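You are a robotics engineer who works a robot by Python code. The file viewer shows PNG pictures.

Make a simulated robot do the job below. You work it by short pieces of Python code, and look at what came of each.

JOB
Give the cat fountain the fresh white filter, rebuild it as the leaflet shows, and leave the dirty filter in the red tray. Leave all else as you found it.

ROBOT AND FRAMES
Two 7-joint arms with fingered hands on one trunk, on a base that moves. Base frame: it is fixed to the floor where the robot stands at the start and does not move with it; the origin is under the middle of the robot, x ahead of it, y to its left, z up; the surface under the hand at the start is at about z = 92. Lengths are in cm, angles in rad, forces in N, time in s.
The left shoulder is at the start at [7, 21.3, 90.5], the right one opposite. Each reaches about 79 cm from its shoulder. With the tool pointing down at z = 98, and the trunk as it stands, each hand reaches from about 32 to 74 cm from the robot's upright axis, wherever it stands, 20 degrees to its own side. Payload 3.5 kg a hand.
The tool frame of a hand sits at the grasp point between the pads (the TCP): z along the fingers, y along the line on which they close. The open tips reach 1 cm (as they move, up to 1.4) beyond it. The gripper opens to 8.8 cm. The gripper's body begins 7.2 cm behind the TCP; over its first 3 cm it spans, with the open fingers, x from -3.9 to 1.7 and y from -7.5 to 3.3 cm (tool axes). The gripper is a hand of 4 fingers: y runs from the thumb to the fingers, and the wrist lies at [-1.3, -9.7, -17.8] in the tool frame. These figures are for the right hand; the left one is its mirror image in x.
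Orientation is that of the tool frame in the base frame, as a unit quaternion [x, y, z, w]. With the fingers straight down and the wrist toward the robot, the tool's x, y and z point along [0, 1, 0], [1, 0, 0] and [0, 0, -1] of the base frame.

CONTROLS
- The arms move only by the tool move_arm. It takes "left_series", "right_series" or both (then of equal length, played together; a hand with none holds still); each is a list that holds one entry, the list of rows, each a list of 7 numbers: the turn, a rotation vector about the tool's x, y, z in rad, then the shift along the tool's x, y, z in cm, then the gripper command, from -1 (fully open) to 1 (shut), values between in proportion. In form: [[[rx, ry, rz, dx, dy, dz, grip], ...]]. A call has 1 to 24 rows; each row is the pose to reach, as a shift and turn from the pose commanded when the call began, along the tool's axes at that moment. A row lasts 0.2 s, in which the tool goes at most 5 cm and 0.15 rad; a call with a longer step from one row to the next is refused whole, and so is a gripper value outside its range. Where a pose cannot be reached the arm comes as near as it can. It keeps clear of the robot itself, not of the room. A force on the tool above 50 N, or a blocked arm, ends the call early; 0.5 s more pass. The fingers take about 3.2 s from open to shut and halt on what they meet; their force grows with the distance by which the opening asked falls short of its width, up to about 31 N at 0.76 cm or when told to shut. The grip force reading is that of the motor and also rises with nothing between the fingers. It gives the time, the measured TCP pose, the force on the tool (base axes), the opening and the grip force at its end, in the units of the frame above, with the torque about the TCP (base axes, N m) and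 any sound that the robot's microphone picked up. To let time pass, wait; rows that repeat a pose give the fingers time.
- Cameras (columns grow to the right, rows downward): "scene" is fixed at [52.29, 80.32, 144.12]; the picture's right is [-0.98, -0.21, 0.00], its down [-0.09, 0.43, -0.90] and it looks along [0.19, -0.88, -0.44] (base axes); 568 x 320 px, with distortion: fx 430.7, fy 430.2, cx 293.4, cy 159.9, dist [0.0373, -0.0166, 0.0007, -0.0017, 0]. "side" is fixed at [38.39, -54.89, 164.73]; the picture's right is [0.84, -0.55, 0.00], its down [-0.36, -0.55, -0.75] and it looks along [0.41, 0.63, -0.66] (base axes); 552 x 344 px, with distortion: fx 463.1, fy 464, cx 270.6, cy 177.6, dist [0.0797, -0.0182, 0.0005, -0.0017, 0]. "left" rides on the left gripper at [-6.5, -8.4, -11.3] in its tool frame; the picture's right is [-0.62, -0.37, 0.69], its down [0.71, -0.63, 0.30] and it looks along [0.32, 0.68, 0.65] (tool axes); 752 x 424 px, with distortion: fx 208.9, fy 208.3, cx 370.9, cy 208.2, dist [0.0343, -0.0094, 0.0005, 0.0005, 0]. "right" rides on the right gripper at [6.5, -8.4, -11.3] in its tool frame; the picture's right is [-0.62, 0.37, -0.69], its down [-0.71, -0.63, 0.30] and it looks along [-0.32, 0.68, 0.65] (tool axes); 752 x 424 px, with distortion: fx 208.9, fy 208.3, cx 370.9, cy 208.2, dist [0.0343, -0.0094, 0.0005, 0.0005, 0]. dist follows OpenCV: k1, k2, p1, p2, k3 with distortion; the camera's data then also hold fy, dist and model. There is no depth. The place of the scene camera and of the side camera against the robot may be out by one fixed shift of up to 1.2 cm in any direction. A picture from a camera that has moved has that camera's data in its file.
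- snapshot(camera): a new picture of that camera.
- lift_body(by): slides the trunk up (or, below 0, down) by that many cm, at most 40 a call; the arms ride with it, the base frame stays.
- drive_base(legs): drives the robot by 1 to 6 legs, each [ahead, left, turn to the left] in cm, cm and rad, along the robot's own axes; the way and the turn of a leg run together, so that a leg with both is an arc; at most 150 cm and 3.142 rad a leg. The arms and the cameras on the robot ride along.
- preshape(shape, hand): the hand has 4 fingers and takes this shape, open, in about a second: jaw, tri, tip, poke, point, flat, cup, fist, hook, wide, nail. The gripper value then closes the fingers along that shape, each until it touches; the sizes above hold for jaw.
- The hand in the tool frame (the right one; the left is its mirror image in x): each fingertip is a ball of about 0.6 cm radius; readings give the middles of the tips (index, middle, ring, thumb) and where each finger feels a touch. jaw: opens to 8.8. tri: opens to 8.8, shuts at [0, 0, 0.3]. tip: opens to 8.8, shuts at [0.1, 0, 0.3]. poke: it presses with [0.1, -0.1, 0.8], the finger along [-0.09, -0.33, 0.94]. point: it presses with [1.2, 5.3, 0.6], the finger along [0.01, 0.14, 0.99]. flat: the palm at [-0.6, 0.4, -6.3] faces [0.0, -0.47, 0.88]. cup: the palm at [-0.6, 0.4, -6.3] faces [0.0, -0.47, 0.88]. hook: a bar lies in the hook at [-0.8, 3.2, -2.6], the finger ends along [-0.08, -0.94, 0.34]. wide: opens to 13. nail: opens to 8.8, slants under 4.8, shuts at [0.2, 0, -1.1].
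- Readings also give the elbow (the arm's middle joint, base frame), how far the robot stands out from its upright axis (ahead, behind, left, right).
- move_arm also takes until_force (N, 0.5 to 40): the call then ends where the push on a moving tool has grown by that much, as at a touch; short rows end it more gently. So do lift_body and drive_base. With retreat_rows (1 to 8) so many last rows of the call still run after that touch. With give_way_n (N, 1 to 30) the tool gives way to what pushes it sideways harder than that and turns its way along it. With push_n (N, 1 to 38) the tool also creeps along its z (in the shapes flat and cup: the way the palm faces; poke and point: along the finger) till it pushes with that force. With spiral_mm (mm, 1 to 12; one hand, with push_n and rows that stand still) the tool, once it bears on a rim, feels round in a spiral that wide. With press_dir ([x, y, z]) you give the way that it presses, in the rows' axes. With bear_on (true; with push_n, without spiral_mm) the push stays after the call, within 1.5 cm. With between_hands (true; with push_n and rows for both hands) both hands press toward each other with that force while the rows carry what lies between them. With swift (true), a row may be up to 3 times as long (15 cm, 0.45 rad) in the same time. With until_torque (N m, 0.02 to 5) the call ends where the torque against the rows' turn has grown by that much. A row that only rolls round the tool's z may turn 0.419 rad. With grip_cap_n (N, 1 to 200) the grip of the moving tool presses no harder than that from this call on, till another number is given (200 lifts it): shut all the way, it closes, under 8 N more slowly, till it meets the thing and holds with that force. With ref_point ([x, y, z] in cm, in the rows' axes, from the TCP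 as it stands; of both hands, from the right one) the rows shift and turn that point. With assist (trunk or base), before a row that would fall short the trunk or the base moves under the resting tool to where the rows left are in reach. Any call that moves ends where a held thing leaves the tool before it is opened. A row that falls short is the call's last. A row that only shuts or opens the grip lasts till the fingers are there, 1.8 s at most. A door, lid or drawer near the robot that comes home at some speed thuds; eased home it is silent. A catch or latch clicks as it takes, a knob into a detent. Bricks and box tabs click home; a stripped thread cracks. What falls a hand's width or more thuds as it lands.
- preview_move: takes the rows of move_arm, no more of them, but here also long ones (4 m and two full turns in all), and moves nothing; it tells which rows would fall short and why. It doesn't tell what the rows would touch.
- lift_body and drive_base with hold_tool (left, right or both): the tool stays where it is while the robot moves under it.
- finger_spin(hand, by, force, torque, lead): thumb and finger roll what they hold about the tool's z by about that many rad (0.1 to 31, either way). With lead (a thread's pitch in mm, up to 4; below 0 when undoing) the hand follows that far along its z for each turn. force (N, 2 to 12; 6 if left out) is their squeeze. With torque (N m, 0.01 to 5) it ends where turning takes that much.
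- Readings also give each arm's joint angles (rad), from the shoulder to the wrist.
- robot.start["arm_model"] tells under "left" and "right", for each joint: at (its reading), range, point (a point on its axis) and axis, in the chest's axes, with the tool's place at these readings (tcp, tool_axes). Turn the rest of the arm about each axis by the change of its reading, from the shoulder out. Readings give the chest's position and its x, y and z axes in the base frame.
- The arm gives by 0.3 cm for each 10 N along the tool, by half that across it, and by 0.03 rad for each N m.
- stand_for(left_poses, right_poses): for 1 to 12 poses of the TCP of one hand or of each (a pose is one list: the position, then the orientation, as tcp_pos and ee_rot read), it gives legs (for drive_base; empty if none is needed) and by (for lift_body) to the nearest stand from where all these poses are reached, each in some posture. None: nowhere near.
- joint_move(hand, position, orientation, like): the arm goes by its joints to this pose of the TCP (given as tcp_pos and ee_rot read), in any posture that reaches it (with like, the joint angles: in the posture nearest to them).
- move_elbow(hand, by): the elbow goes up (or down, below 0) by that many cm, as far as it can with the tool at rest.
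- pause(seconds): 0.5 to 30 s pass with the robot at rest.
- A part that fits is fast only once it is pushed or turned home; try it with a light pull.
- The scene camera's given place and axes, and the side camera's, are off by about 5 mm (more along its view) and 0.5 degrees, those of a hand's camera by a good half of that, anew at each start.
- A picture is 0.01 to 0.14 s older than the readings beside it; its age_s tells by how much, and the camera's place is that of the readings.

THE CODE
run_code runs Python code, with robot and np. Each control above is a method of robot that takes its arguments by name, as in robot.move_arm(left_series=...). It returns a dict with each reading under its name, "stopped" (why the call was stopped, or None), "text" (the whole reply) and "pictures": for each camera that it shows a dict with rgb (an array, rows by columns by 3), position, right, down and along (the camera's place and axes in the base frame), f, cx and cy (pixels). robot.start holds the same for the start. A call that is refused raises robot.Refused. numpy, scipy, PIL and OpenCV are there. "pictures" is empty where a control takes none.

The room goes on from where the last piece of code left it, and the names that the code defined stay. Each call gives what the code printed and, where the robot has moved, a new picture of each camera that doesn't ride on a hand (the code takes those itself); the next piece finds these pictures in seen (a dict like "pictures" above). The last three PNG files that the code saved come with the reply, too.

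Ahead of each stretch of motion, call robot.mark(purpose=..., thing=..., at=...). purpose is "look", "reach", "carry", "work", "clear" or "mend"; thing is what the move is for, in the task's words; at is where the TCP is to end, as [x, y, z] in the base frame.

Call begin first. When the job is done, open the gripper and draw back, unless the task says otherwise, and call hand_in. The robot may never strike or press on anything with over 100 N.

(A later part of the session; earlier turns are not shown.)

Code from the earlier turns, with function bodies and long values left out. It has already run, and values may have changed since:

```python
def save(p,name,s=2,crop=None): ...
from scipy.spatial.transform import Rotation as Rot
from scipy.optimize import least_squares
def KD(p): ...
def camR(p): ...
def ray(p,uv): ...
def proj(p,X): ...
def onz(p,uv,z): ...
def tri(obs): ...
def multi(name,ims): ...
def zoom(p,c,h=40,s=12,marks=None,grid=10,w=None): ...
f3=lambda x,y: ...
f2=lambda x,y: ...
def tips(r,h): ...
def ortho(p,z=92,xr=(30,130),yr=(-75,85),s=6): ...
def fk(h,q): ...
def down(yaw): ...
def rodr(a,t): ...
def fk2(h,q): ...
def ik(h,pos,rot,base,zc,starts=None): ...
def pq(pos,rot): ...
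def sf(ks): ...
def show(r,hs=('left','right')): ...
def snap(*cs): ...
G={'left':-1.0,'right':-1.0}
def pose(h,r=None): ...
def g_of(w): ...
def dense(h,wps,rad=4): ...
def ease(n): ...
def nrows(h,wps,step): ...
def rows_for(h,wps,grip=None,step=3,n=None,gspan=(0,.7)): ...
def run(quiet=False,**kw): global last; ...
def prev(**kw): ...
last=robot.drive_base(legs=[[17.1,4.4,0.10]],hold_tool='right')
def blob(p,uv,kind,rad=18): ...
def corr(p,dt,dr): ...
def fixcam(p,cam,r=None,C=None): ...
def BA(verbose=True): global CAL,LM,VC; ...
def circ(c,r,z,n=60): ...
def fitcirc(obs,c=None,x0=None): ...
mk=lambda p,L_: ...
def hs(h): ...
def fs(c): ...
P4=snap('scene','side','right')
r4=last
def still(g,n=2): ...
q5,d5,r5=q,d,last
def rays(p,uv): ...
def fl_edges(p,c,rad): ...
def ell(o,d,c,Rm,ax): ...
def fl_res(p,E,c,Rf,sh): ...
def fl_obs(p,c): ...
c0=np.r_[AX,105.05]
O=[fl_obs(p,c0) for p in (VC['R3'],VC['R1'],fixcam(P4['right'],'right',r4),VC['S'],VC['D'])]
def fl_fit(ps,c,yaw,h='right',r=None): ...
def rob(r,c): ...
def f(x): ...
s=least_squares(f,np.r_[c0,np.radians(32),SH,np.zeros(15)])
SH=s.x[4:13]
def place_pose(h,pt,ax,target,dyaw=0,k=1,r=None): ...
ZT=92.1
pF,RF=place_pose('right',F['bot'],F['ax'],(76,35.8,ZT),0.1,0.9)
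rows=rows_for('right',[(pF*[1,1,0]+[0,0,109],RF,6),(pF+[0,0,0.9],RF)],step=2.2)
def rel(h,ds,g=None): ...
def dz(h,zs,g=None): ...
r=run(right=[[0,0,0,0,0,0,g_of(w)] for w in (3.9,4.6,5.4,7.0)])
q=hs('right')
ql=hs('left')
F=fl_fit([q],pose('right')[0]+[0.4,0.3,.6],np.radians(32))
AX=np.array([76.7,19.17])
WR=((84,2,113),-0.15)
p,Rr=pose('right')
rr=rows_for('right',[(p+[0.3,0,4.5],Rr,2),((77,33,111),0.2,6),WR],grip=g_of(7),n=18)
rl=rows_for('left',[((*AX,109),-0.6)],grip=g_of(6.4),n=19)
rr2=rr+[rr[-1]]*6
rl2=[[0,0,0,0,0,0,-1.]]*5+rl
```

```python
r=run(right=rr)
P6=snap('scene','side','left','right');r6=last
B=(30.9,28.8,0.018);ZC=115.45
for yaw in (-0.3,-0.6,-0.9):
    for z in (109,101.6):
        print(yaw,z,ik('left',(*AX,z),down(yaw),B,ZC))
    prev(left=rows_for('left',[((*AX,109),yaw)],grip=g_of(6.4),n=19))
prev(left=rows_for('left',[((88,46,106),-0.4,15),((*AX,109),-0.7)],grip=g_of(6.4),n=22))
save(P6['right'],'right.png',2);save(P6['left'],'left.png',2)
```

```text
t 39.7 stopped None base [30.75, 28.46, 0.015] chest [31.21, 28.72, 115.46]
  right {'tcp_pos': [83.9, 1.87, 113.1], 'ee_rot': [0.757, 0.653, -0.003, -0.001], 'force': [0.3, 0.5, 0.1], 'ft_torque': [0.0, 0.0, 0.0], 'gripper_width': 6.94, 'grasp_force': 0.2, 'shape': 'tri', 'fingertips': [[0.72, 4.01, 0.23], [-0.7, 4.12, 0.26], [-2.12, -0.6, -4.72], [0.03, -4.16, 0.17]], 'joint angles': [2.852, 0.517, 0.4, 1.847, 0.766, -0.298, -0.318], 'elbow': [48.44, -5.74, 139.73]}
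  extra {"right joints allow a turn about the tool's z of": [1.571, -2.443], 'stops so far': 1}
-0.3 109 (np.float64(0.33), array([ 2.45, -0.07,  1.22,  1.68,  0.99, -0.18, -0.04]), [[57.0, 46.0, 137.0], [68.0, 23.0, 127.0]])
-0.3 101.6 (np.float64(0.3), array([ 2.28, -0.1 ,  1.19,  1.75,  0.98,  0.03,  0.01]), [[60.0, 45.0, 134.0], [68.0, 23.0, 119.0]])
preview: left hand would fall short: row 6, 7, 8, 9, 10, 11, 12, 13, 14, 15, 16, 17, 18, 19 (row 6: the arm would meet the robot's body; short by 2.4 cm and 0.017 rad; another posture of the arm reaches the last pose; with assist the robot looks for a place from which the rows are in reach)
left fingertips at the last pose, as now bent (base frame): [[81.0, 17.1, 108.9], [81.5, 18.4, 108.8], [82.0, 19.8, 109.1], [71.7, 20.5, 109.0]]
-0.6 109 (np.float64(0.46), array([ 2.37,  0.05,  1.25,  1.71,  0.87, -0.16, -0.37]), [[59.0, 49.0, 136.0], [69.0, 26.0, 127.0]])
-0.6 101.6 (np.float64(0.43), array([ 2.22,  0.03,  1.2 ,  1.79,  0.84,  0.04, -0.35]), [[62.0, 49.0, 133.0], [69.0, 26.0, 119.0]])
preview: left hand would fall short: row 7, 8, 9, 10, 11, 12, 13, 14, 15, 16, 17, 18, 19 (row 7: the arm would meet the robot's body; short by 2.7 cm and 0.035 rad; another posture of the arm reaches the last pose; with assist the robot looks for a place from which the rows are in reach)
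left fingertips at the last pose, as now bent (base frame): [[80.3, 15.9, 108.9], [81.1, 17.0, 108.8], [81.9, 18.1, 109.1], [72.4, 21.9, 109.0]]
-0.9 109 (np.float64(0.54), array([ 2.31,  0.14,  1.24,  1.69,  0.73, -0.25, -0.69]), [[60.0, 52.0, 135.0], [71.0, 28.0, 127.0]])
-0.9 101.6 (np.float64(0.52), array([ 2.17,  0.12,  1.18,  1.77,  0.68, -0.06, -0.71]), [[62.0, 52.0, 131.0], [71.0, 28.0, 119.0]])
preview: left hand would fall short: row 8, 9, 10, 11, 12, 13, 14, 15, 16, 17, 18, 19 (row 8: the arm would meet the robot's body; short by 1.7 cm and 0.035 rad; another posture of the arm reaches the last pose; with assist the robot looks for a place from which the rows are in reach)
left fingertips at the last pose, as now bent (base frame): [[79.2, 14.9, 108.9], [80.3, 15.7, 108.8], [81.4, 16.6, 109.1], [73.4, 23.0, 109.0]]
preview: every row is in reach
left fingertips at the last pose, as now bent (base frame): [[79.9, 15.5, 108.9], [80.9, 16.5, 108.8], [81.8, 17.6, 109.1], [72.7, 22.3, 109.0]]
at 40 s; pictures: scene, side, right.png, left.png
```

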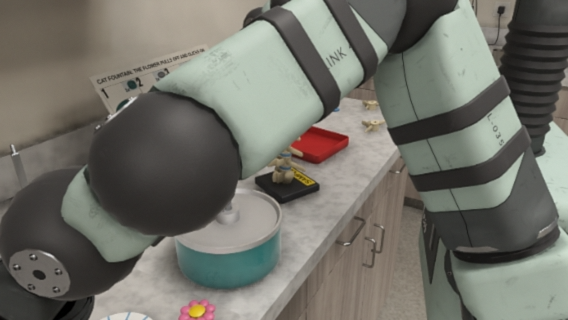

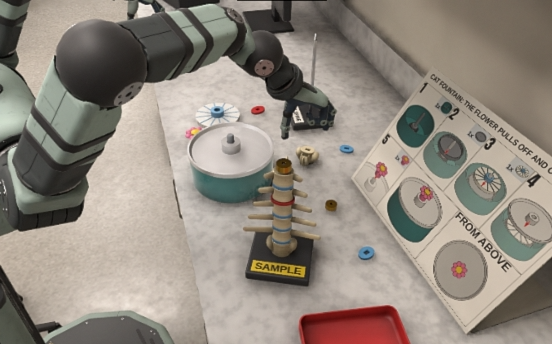

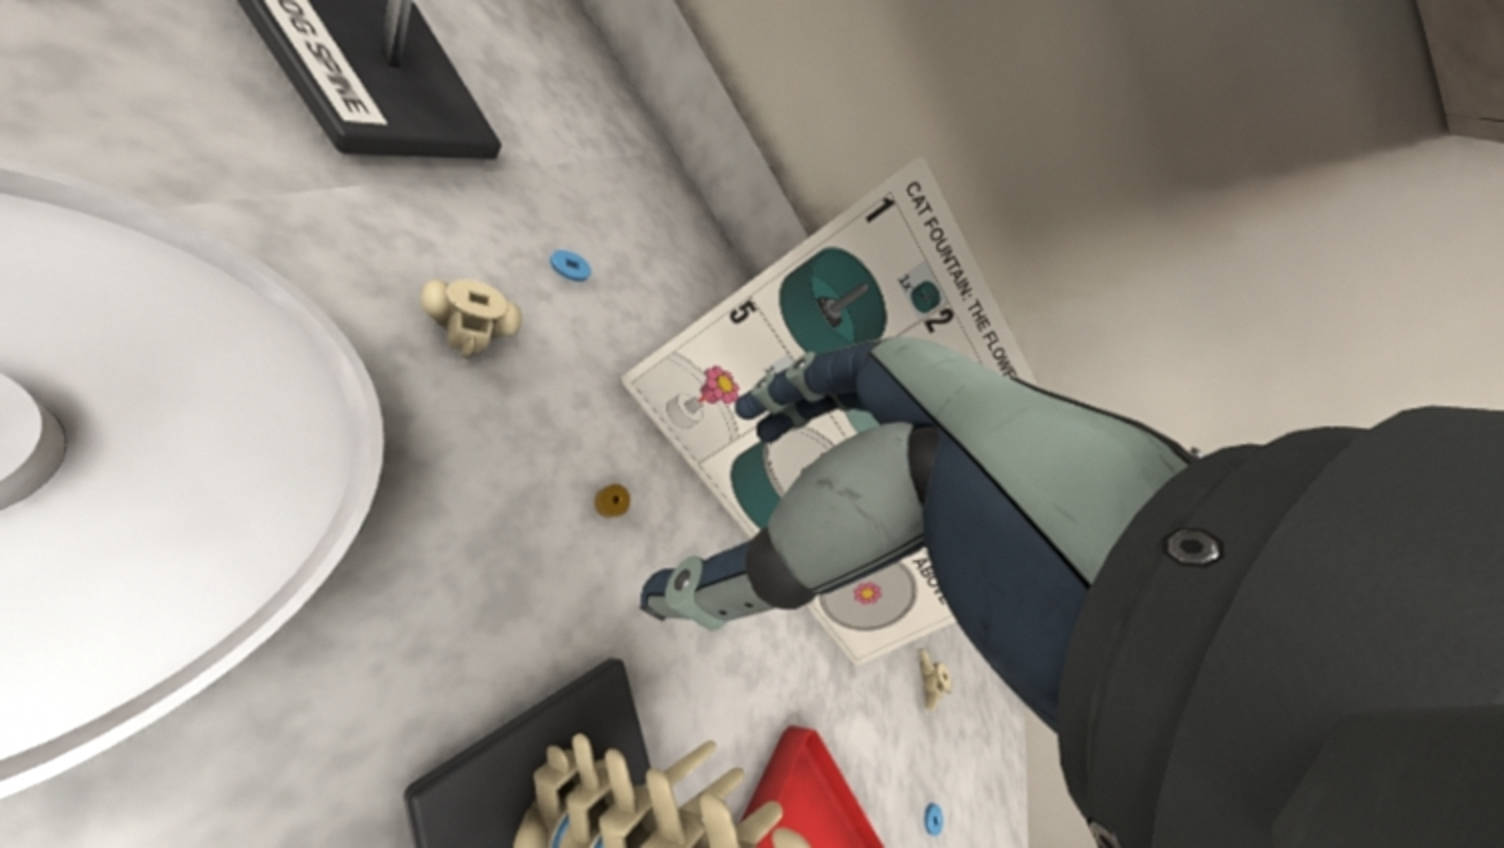

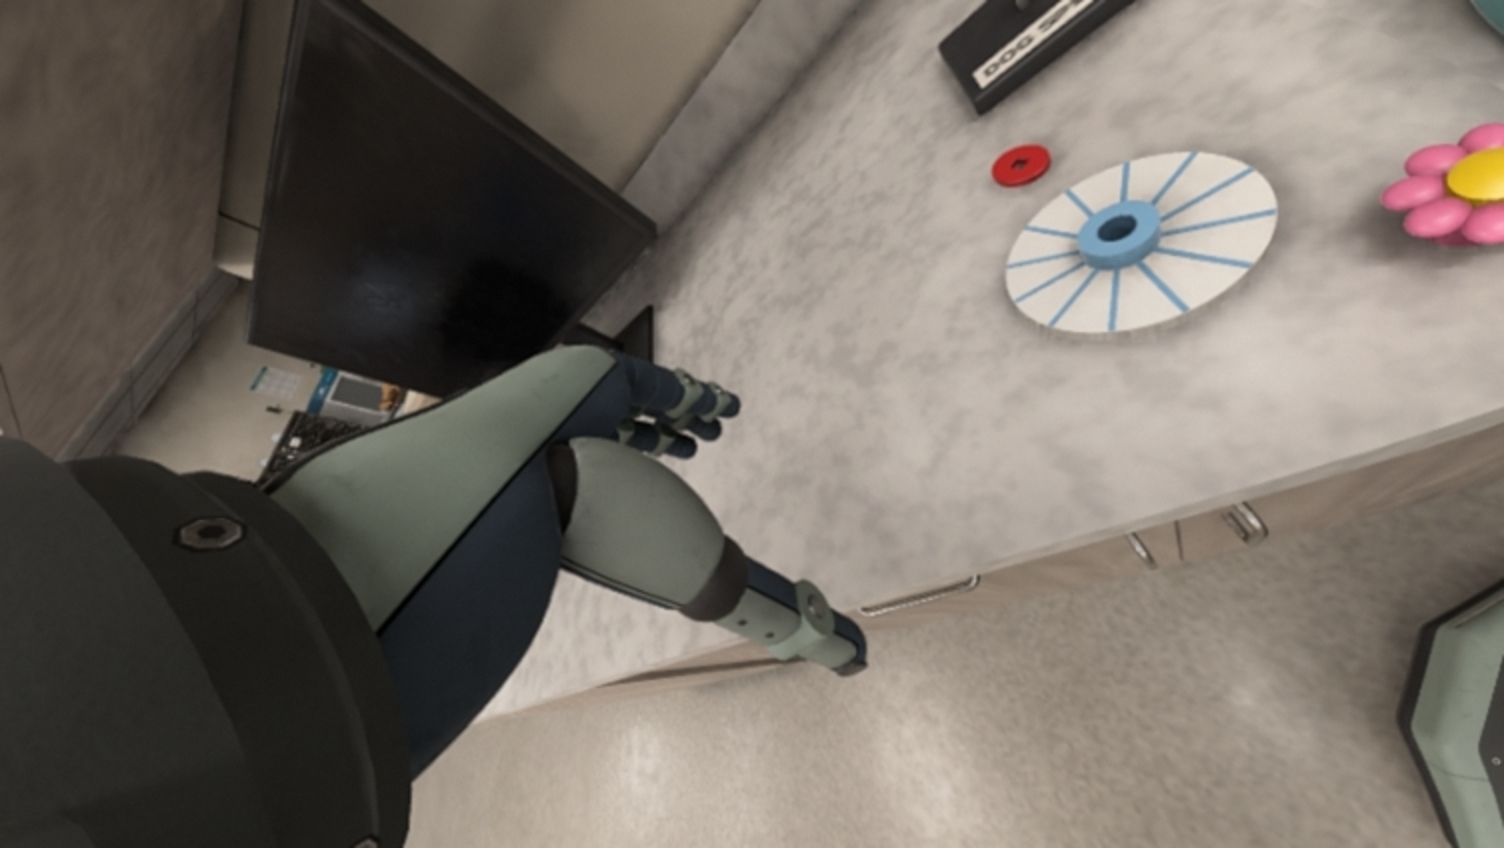

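```python
robot.mark(purpose='reach',thing='lid of the cat fountain',at=[76.7,19.2,101.7])
last=robot.preshape(shape='tri',hand='left')
YL=-0.7
rows=rows_for('left',[((88,46,106),-0.4,15),((*AX,108.5),YL)],grip=g_of(6.2),n=22)
pv=prev(left=rows)
if 'every row is in reach' in pv['text']:
    r=run(left=rows)
    P7=snap('scene','side','left');r7=last
    q=fixcam(P7['left'],'left',last);d=fixcam(P7['side'],'side')
    Lc=[(AX,2.07,102.45),(AX,0.55,104.1),(AX,2.07,100.35)]
    multi('z1.png',[zoom(q,proj(q,(*AX,102.5))[0],35,12,marks=mk(q,Lc)),zoom(d,(230,125),30,14,marks=list(proj(d,tips(last,'left'))))])
    save(q,'left.png',2)
```

```text
preview: every row is in reach
left fingertips at the last pose, as now bent (base frame): [[79.8, 15.4, 108.4], [80.8, 16.4, 108.3], [77.5, 21.1, 113.0], [72.7, 22.3, 108.5]]
t 46.2 stopped None base [30.75, 28.46, 0.015] chest [31.27, 28.62, 115.4]
  left {'tcp_pos': [76.76, 19.33, 108.7], 'ee_rot': [0.907, 0.422, -0.001, -0.002], 'force': [-0.2, 0.0, 0.5], 'ft_torque': [0.02, -0.04, 0.01], 'gripper_width': 6.1, 'grasp_force': 0.0, 'shape': 'tri', 'fingertips': [[-0.73, 3.7, 0.34], [0.82, 3.68, 0.31], [2.07, -0.59, -4.59], [-0.02, -3.83, 0.23]], 'joint angles': [2.712, -0.133, 0.75, 1.775, 0.18, -0.302, -0.157], 'elbow': [51.46, 44.52, 140.91]}
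  extra {"left joints allow a turn about the tool's z of": [1.571, -0.524], 'stops so far': 1}
at 46 s; pictures: scene, side, z1.png, left.png
```

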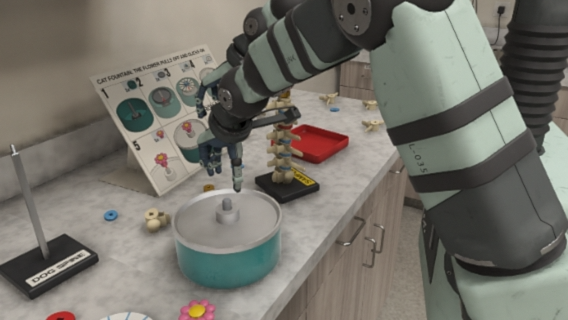

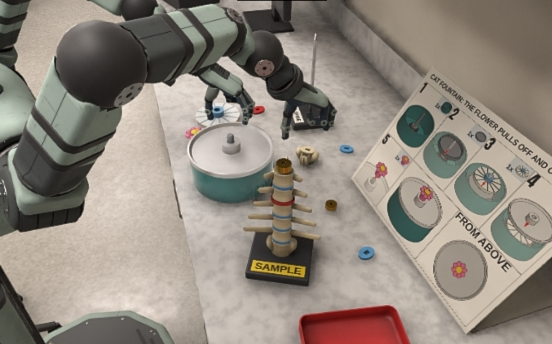

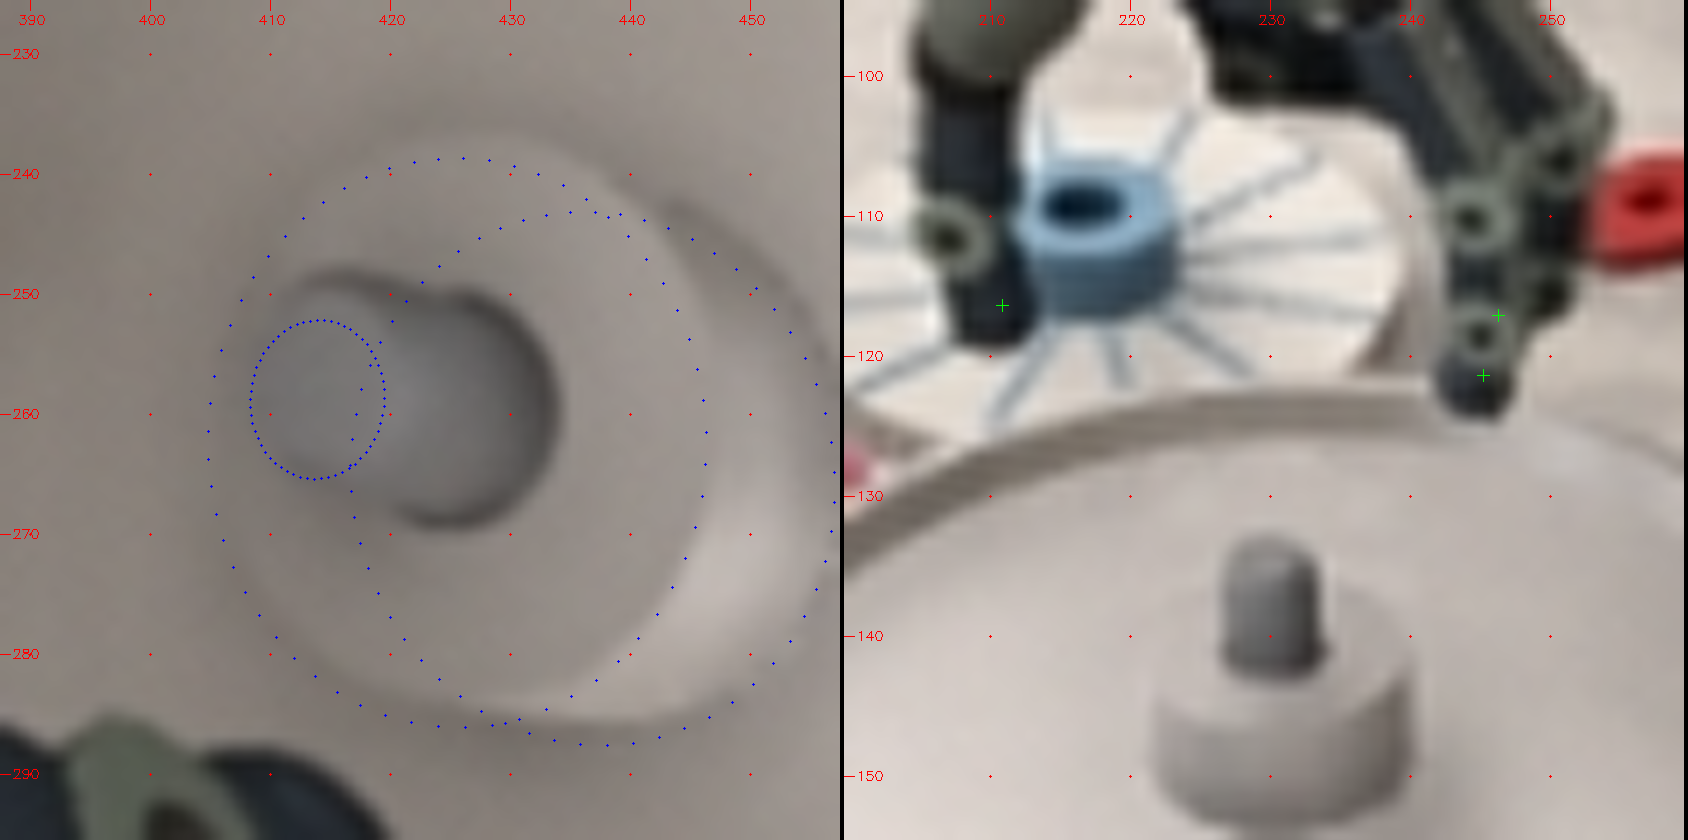

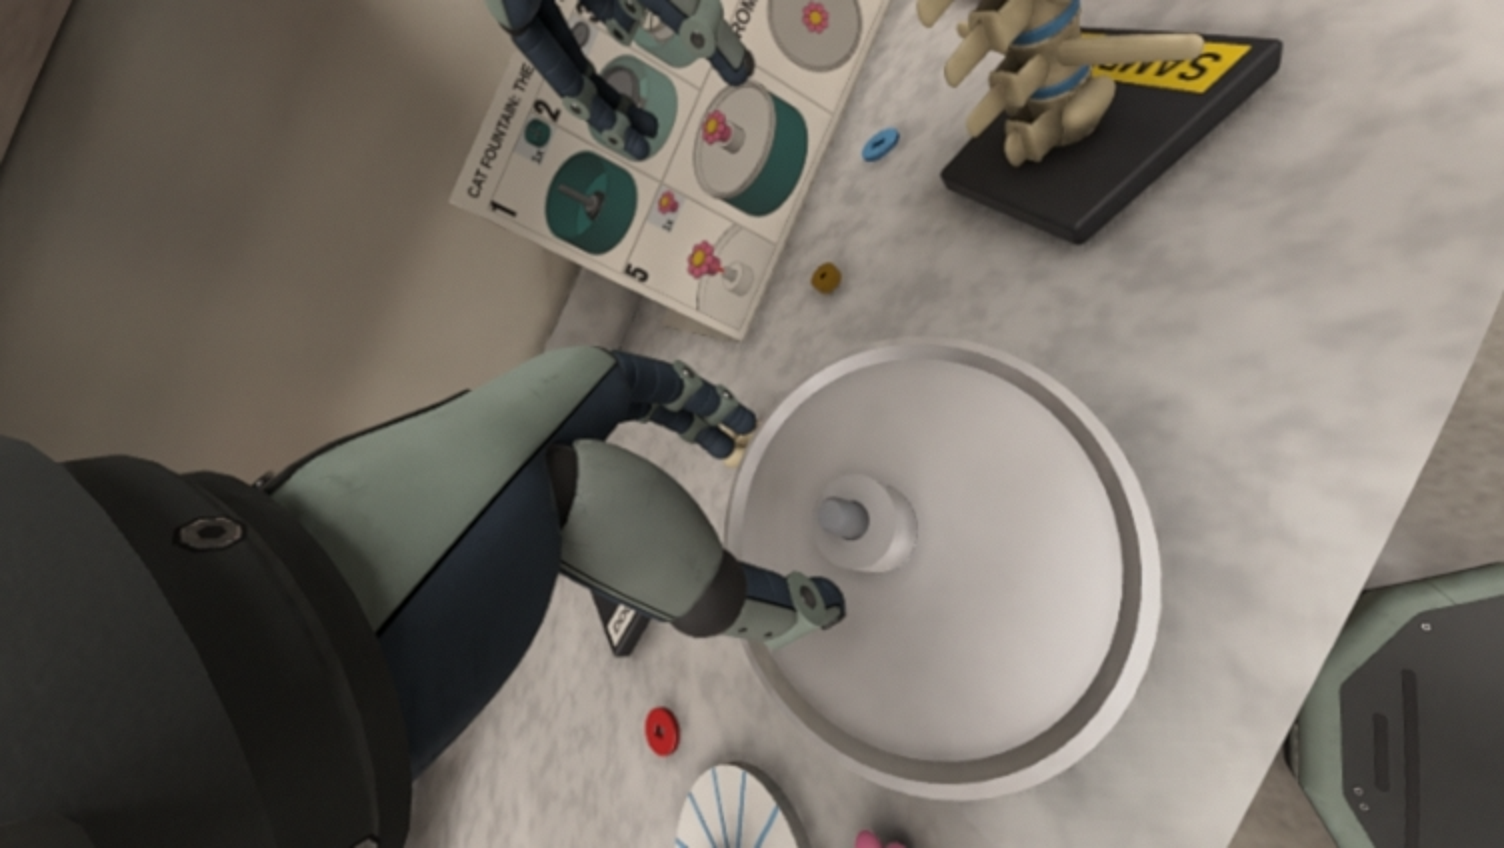

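```python
AL=np.array([76.7,19.06])
r=run(left=rows_for('left',[((*AL,105),YL,2),((*AL,101.7),YL)],step=1.5))
qa=hs('left');ra=last
if not r['stopped'] and np.linalg.norm(pose('left')[0]-[*AL,101.7])<0.35:
    r=run(left=still(1,2),grip_cap_n=14)
q=hs('left');s_=fs('scene');qLid,rLid=q,last
Lc=[(AL,2.07,102.45),(AL,0.55,104.1),(AL,2.07,100.35)]
multi('z1.png',[zoom(q,(385,240),50,8,marks=mk(q,Lc)+list(proj(q,tips(last,'left')))),zoom(s_,(227,205),30,14,marks=list(proj(s_,tips(last,'left'))))])
```

```text
t 48.1 stopped None base [30.75, 28.46, 0.015] chest [31.28, 28.61, 115.4]
  left {'tcp_pos': [76.35, 18.9, 101.46], 'ee_rot': [0.907, 0.422, 0.002, 0.001], 'force': [-0.5, 0.0, -0.5], 'ft_torque': [-0.01, 0.01, -0.01], 'gripper_width': 6.1, 'grasp_force': 0.0, 'shape': 'tri', 'fingertips': [[-0.73, 3.7, 0.34], [0.82, 3.68, 0.31], [2.07, -0.59, -4.59], [-0.02, -3.83, 0.23]], 'joint angles': [2.592, -0.204, 0.716, 1.843, 0.169, -0.086, -0.152], 'elbow': [54.08, 42.77, 138.89]}
  extra {"left joints allow a turn about the tool's z of": [1.92, -0.175], 'stops so far': 1}
at 48 s; pictures: scene, side, z1.png
```

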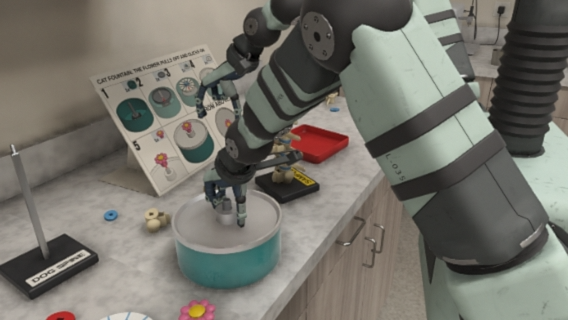

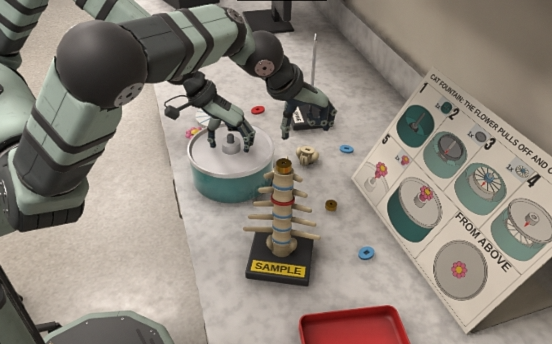

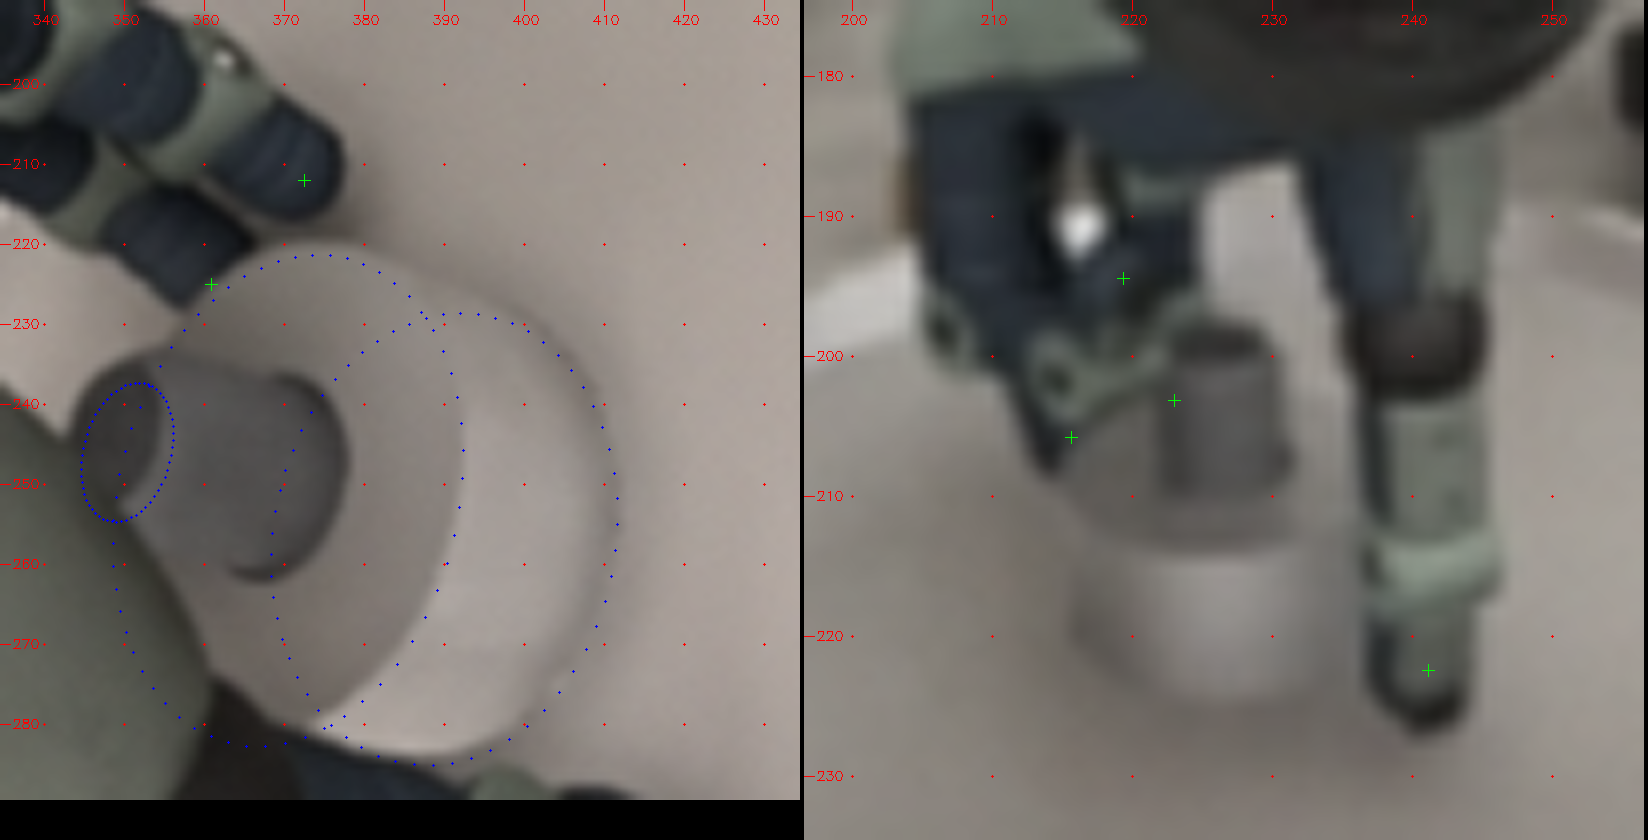

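```python
dlt=np.array([0.3,0.12,0.12])
rows=rel('left',[dlt],g_of(5.6))+rel('left',[dlt],g_of(5.0))+rel('left',[dlt]*2,1)
r=run(left=rows,grip_cap_n=14)
q=hs('left');s_=fs('scene');qLid,rLid=q,last
multi('z1.png',[zoom(q,(385,240),50,8,marks=mk(q,Lc)+list(proj(q,tips(last,'left')))),zoom(s_,(227,205),30,14,marks=list(proj(s_,tips(last,'left'))))])
```

```text
t 50.4 stopped None base [30.75, 28.46, 0.015] chest [31.28, 28.6, 115.4]
  left {'tcp_pos': [76.67, 18.99, 101.75], 'ee_rot': [0.906, 0.423, 0.001, 0.001], 'force': [-0.3, 0.2, 0.2], 'mean force': [-0.22, 0.15, -0.03], 'ft_torque': [0.0, -0.01, 0.0], 'gripper_width': 3.37, 'grasp_force': 11.7, 'shape': 'tri', 'fingertips': [[-0.64, 2.18, 0.36], [0.8, 2.17, 0.28], [2.12, -0.59, -5.11], [-0.04, -2.54, 0.29]], 'touch': [[-0.62, 1.77, 0.22], [0.72, 1.88, 0.26], None, [-0.02, -2.17, 0.32]], 'joint angles': [2.592, -0.201, 0.712, 1.834, 0.168, -0.096, -0.157], 'elbow': [54.51, 42.68, 138.44]}
  extra {"left joints allow a turn about the tool's z of": [1.92, -0.175], 'stops so far': 1}
at 50 s; pictures: scene, side, z1.png
```

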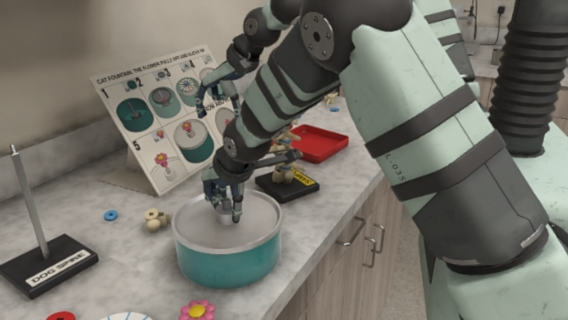

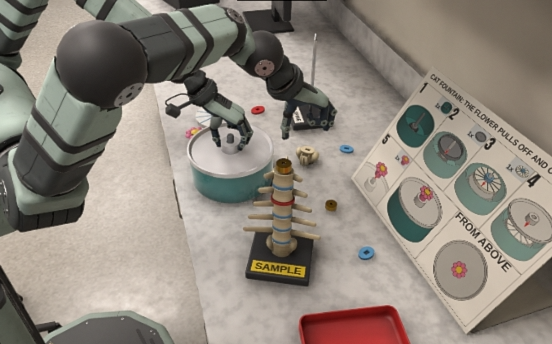

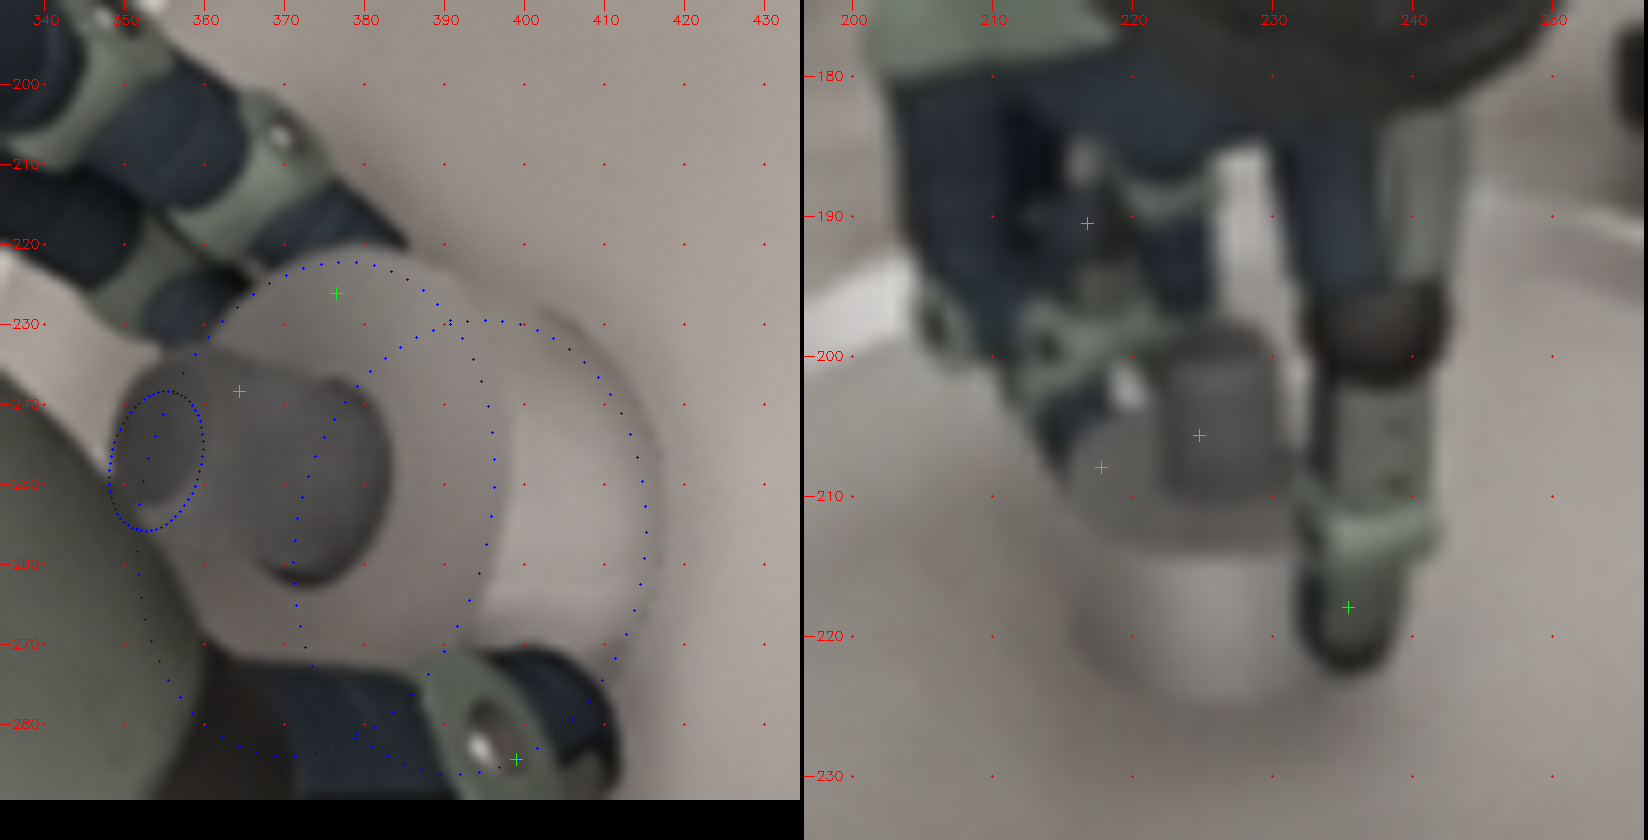

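```python
robot.mark(purpose='carry',thing='lid (lift it off and hold it aside)',at=[88,68,104])
r=run(left=dz('left',[0.3,0.8,1.3,1.8,2.3,2.8,3.3,3.8,4.3,4.8,5.3,5.8,6.3,6.7]),until_force=10)
P8=snap('scene','side','left','right');r8=last
q=fixcam(P8['left'],'left',last);s_=fixcam(P8['scene'],'scene');d=fixcam(P8['side'],'side')
multi('z1.png',[zoom(q,(385,240),50,6),zoom(s_,(227,205),70,5),zoom(d,(230,145),60,5)])
p,Rl=pose('left')
for W in (((88,68,104),0.1),((86,68,106),0.2),((90,68,104),-0.1)):
    prev(left=rows_for('left',[(p+[1,3,2],YL,3),((87,44,108),-0.4,15),W],n=22))
```

```text
t 53.5 stopped None base [30.75, 28.46, 0.015] chest [31.29, 28.61, 115.4]
  left {'tcp_pos': [76.76, 19.04, 108.42], 'ee_rot': [0.907, 0.421, 0.002, 0.003], 'force': [0.8, 1.1, -2.5], 'ft_torque': [0.02, -0.02, -0.02], 'gripper_width': 3.3, 'grasp_force': 13.9, 'shape': 'tri', 'fingertips': [[-0.81, 2.12, 0.3], [0.63, 2.26, 0.27], [2.11, -0.39, -5.46], [0.0, -2.49, 0.17]], 'touch': [[-0.65, 1.83, 0.29], [0.73, 1.88, 0.34], None, [0.11, -2.12, 0.21]], 'joint angles': [2.712, -0.138, 0.75, 1.778, 0.175, -0.284, -0.154], 'elbow': [51.5, 44.43, 140.93]}
  extra {"left joints allow a turn about the tool's z of": [1.571, -0.524], 'stops so far': 1}
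preview: every row is in reach
left fingertips at the last pose, as now bent (base frame): [[90.1, 67.3, 103.7], [90.2, 68.8, 103.7], [87.4, 69.9, 109.5], [85.5, 67.6, 103.8]]
preview: every row is in reach
left fingertips at the last pose, as now bent (base frame): [[88.2, 67.5, 105.7], [88.1, 69.0, 105.7], [85.2, 69.9, 111.5], [83.5, 67.4, 105.8]]
preview: every row is in reach
left fingertips at the last pose, as now bent (base frame): [[92.0, 66.9, 103.7], [92.3, 68.3, 103.7], [89.8, 70.0, 109.5], [87.5, 68.1, 103.8]]
at 54 s; pictures: scene, side, z1.png
```

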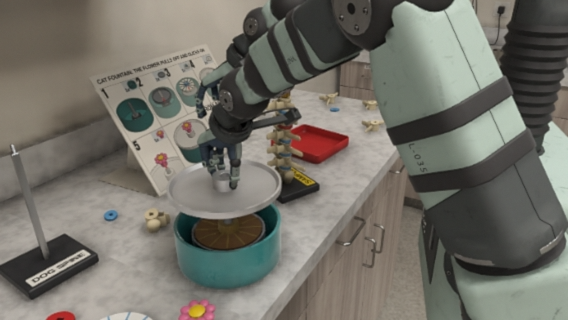

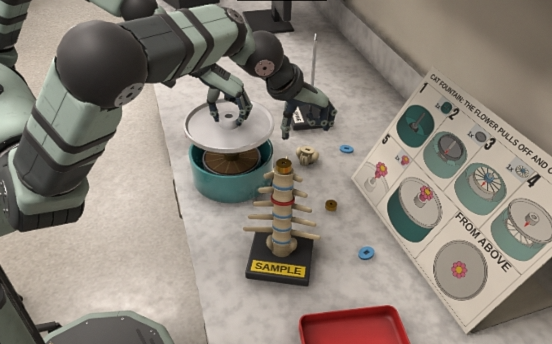

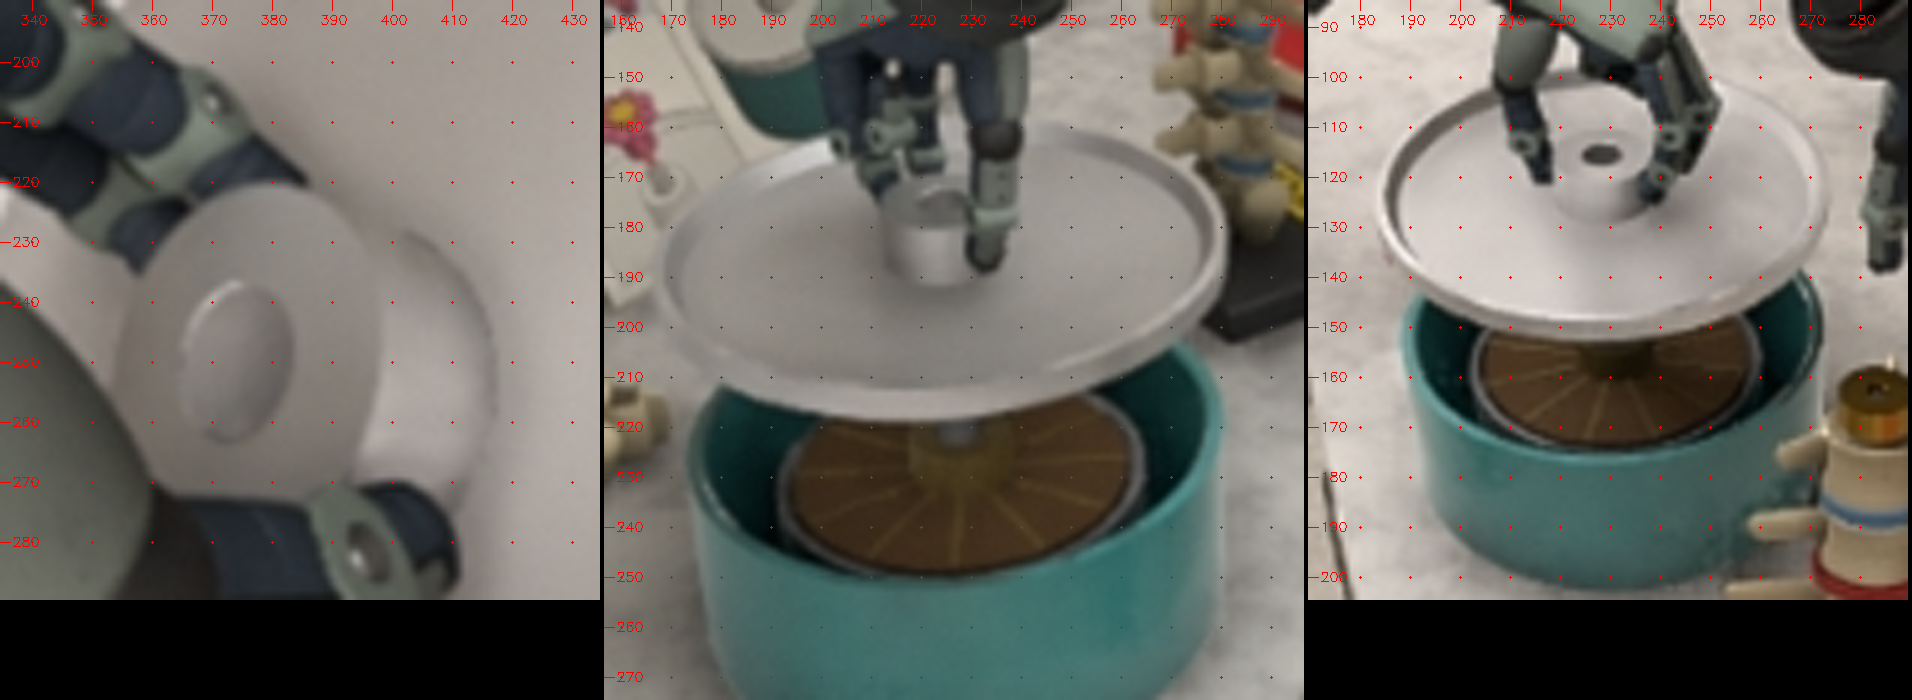

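```python
YR=0.1
rl=rows_for('left',[((87,44,108.5),-0.4,15),((88,69,100),0.1)],n=24)
g0=G['right']
rr=[[0,0,0,0,0,0,g0]]*12+rows_for('right',[((*AX,108),YR)],grip=g_of(5.4),n=12)
pv=prev(left=rl,right=rr)
if 'every row is in reach' in pv['text']:
    robot.mark(purpose='carry',thing='lid (hold it aside; right hand comes to the dirty filter)',at=[88,69,100])
    r=run(left=rl,right=rr)
    P9=snap('scene','side','left','right');r9=last
    q=fixcam(P9['right'],'right',last);d=fixcam(P9['side'],'side')
    Lc=[(AX,1.77,99.9),(AX,0.55,104.1),(AX,1.77,98.3),(AX,5.93,98.3)]
    multi('z1.png',[zoom(q,proj(q,(*AX,99.5))[0],70,6,marks=mk(q,Lc)),zoom(d,(230,150),35,12,marks=mk(d,Lc))])
    multi('z2.png',[zoom(P8['left'],(385,240),50,6),zoom(P9['left'],(385,240),50,6)])
```

```text
preview: every row is in reach
left fingertips at the last pose, as now bent (base frame): [[90.1, 68.3, 99.7], [90.2, 69.8, 99.7], [87.4, 70.9, 105.5], [85.5, 68.6, 99.8]]
right fingertips at the last pose, as now bent (base frame): [[80.9, 20.4, 107.6], [81.2, 19.0, 107.6], [76.6, 17.1, 112.6], [72.8, 18.9, 107.7]]
t 59.5 stopped None base [30.75, 28.46, 0.015] chest [31.18, 28.93, 115.41]
  left {'tcp_pos': [87.92, 68.81, 99.95], 'ee_rot': [0.67, 0.742, -0.002, 0.0], 'force': [0.2, 0.5, -1.3], 'ft_torque': [0.02, -0.03, 0.0], 'gripper_width': 3.25, 'grasp_force': 14.1, 'shape': 'tri', 'fingertips': [[-0.81, 2.12, 0.3], [0.66, 2.17, 0.26], [2.11, -0.39, -5.46], [0.0, -2.49, 0.17]], 'touch': [[-0.55, 1.77, 0.18], [0.69, 1.88, 0.31], None, [0.02, -2.1, 0.24]], 'joint angles': [2.543, 0.545, -0.037, 1.627, 0.176, -0.197, -0.503], 'elbow': [53.79, 65.88, 134.73]}
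  right {'tcp_pos': [77.04, 19.44, 108.09], 'ee_rot': [0.673, 0.74, 0.001, -0.002], 'force': [0.6, -0.7, 0.0], 'ft_torque': [0.01, 0.03, 0.0], 'gripper_width': 5.45, 'grasp_force': 0.1, 'shape': 'tri', 'fingertips': [[0.71, 3.28, 0.27], [-0.75, 3.27, 0.3], [-2.16, -0.49, -4.62], [0.01, -3.32, 0.28]], 'joint angles': [2.789, 0.311, 0.719, 2.175, 0.705, -0.12, 0.052], 'elbow': [50.37, 0.52, 141.96]}
  extra {"left joints allow a turn about the tool's z of": [1.396, -1.745], "right joints allow a turn about the tool's z of": [1.396, -3.84], 'stops so far': 1}
at 60 s; pictures: scene, side, z1.png, z2.png
```

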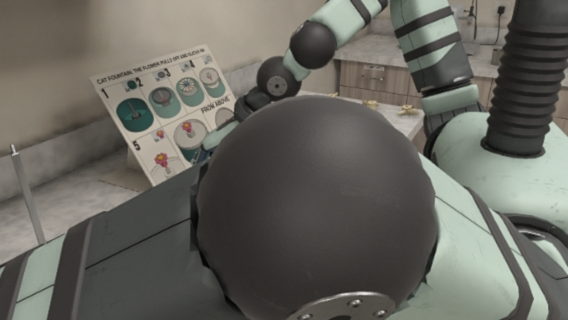

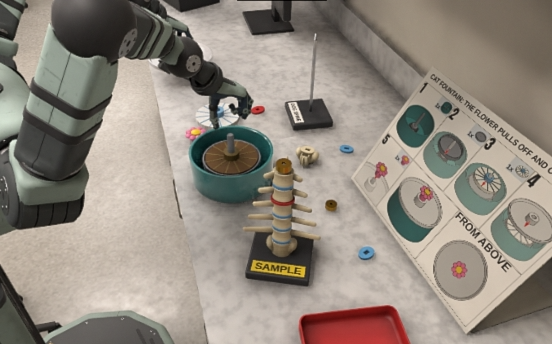

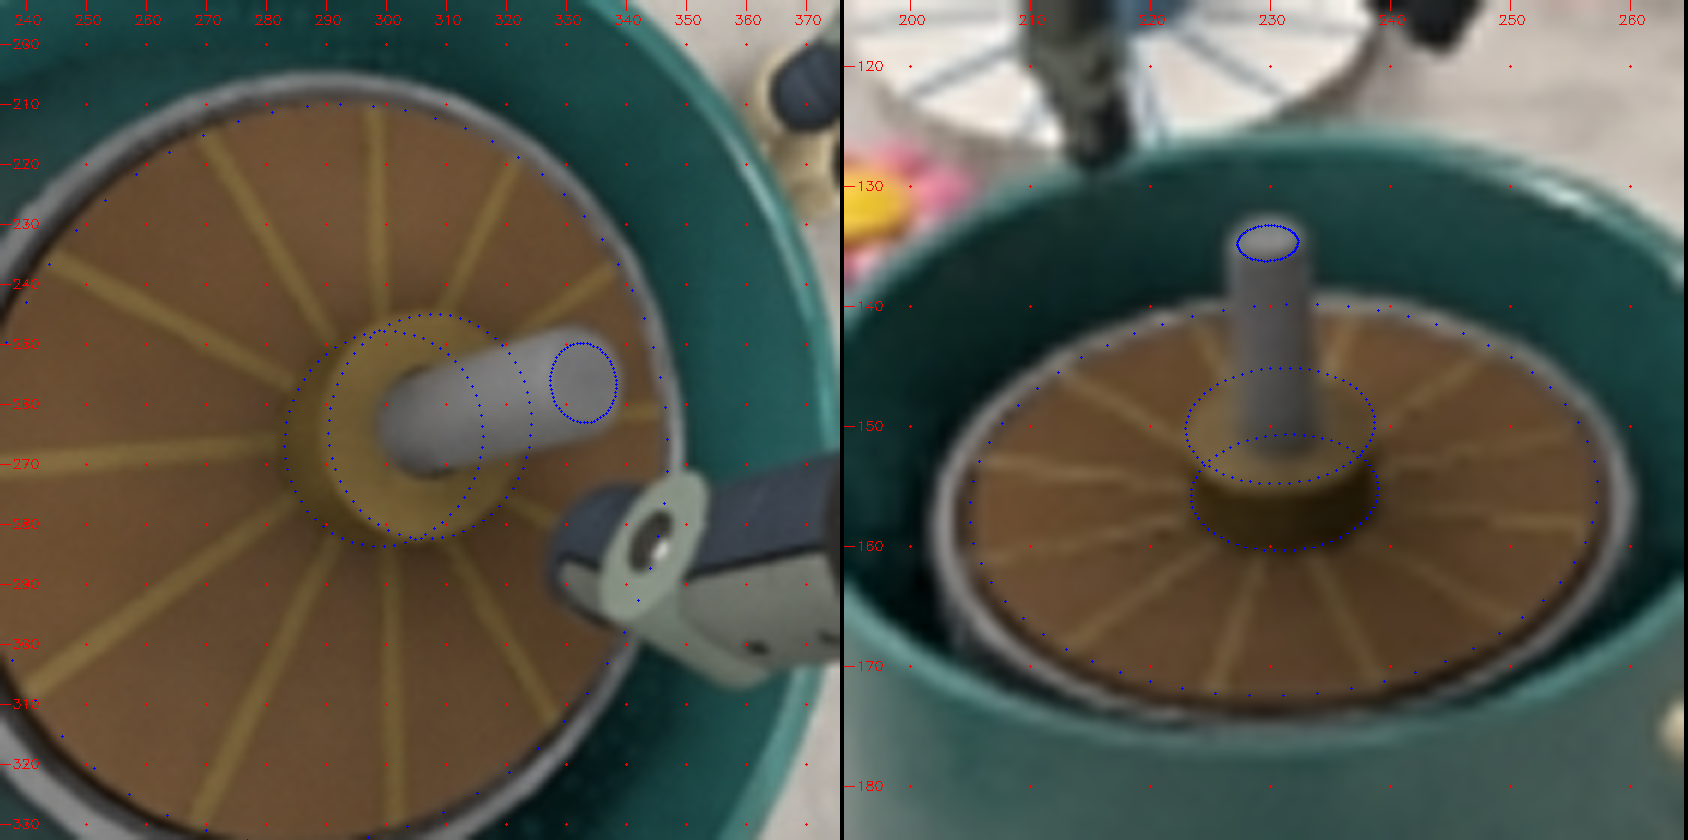

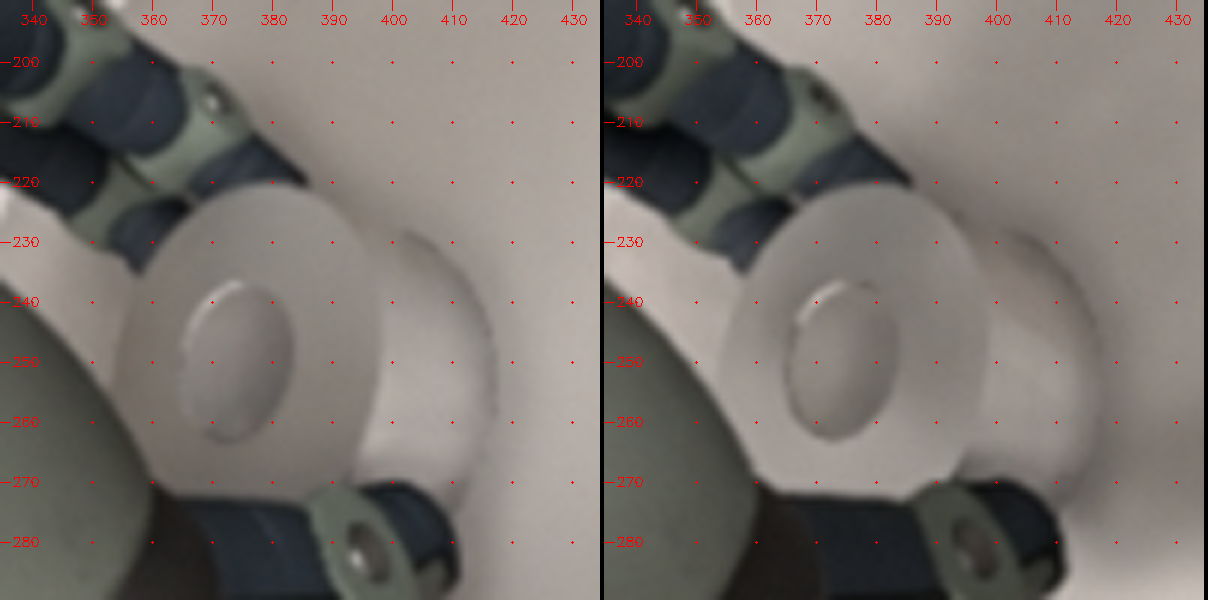

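```python
def cmd(h):
    pv=robot.preview_move(**{h+'_series':[[[0,0,0,0,0,0,G[h]]]]})
    T=np.array(pv[h+' fingertips at the last pose, as now bent (base frame)'])
    return pose(h)[0]+(T-tips(last,h)).mean(0)
print(cmd('right'),pose('right')[0],cmd('left'),pose('left')[0])
def off(h): return pose(h)[0]-cmd(h)
robot.mark(purpose='reach',thing='dirty filter',at=[76.7,19.2,99.4])
o=off('right')
T=np.array([76.7,19.2,99.45])
rows=rows_for('right',[(T+o+[0,0,5.5],YR,2),(T+o,YR)],step=1.4)
pv=prev(right=rows)
if 'every row is in reach' in pv['text']:
    r=run(right=rows)
    q=hs('right');d=fs('side');qD0,rD0=q,last
    multi('z1.png',[zoom(q,(375,240),55,8,marks=mk(q,Lc[:3])+list(proj(q,tips(last,'right')))),zoom(d,(230,145),35,12,marks=list(proj(d,tips(last,'right'))))])
```

```text
[ 76.96475056  19.30915159 107.88569547] [ 77.04  19.44 108.09] [87.97100279 68.87317772 99.99487014] [87.92 68.81 99.95]
preview: every row is in reach
right fingertips at the last pose, as now bent (base frame): [[80.0, 20.2, 99.2], [80.1, 18.8, 99.2], [76.4, 17.0, 104.1], [73.4, 18.8, 99.2]]
t 61.8 stopped None base [30.75, 28.46, 0.015] chest [31.2, 28.97, 115.41]
  right {'tcp_pos': [76.7, 19.07, 99.49], 'ee_rot': [0.67, 0.743, -0.002, 0.002], 'force': [-0.1, -0.3, 1.0], 'ft_torque': [0.05, -0.03, 0.0], 'gripper_width': 5.45, 'grasp_force': 0.1, 'shape': 'tri', 'fingertips': [[0.71, 3.28, 0.27], [-0.75, 3.27, 0.3], [-2.16, -0.49, -4.62], [0.01, -3.32, 0.28]], 'joint angles': [2.594, 0.244, 0.654, 2.262, 0.654, 0.171, 0.117], 'elbow': [55.56, 2.44, 138.9]}
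  extra {"right joints allow a turn about the tool's z of": [1.571, -3.491], 'stops so far': 1}
at 62 s; pictures: scene, side, z1.png
```

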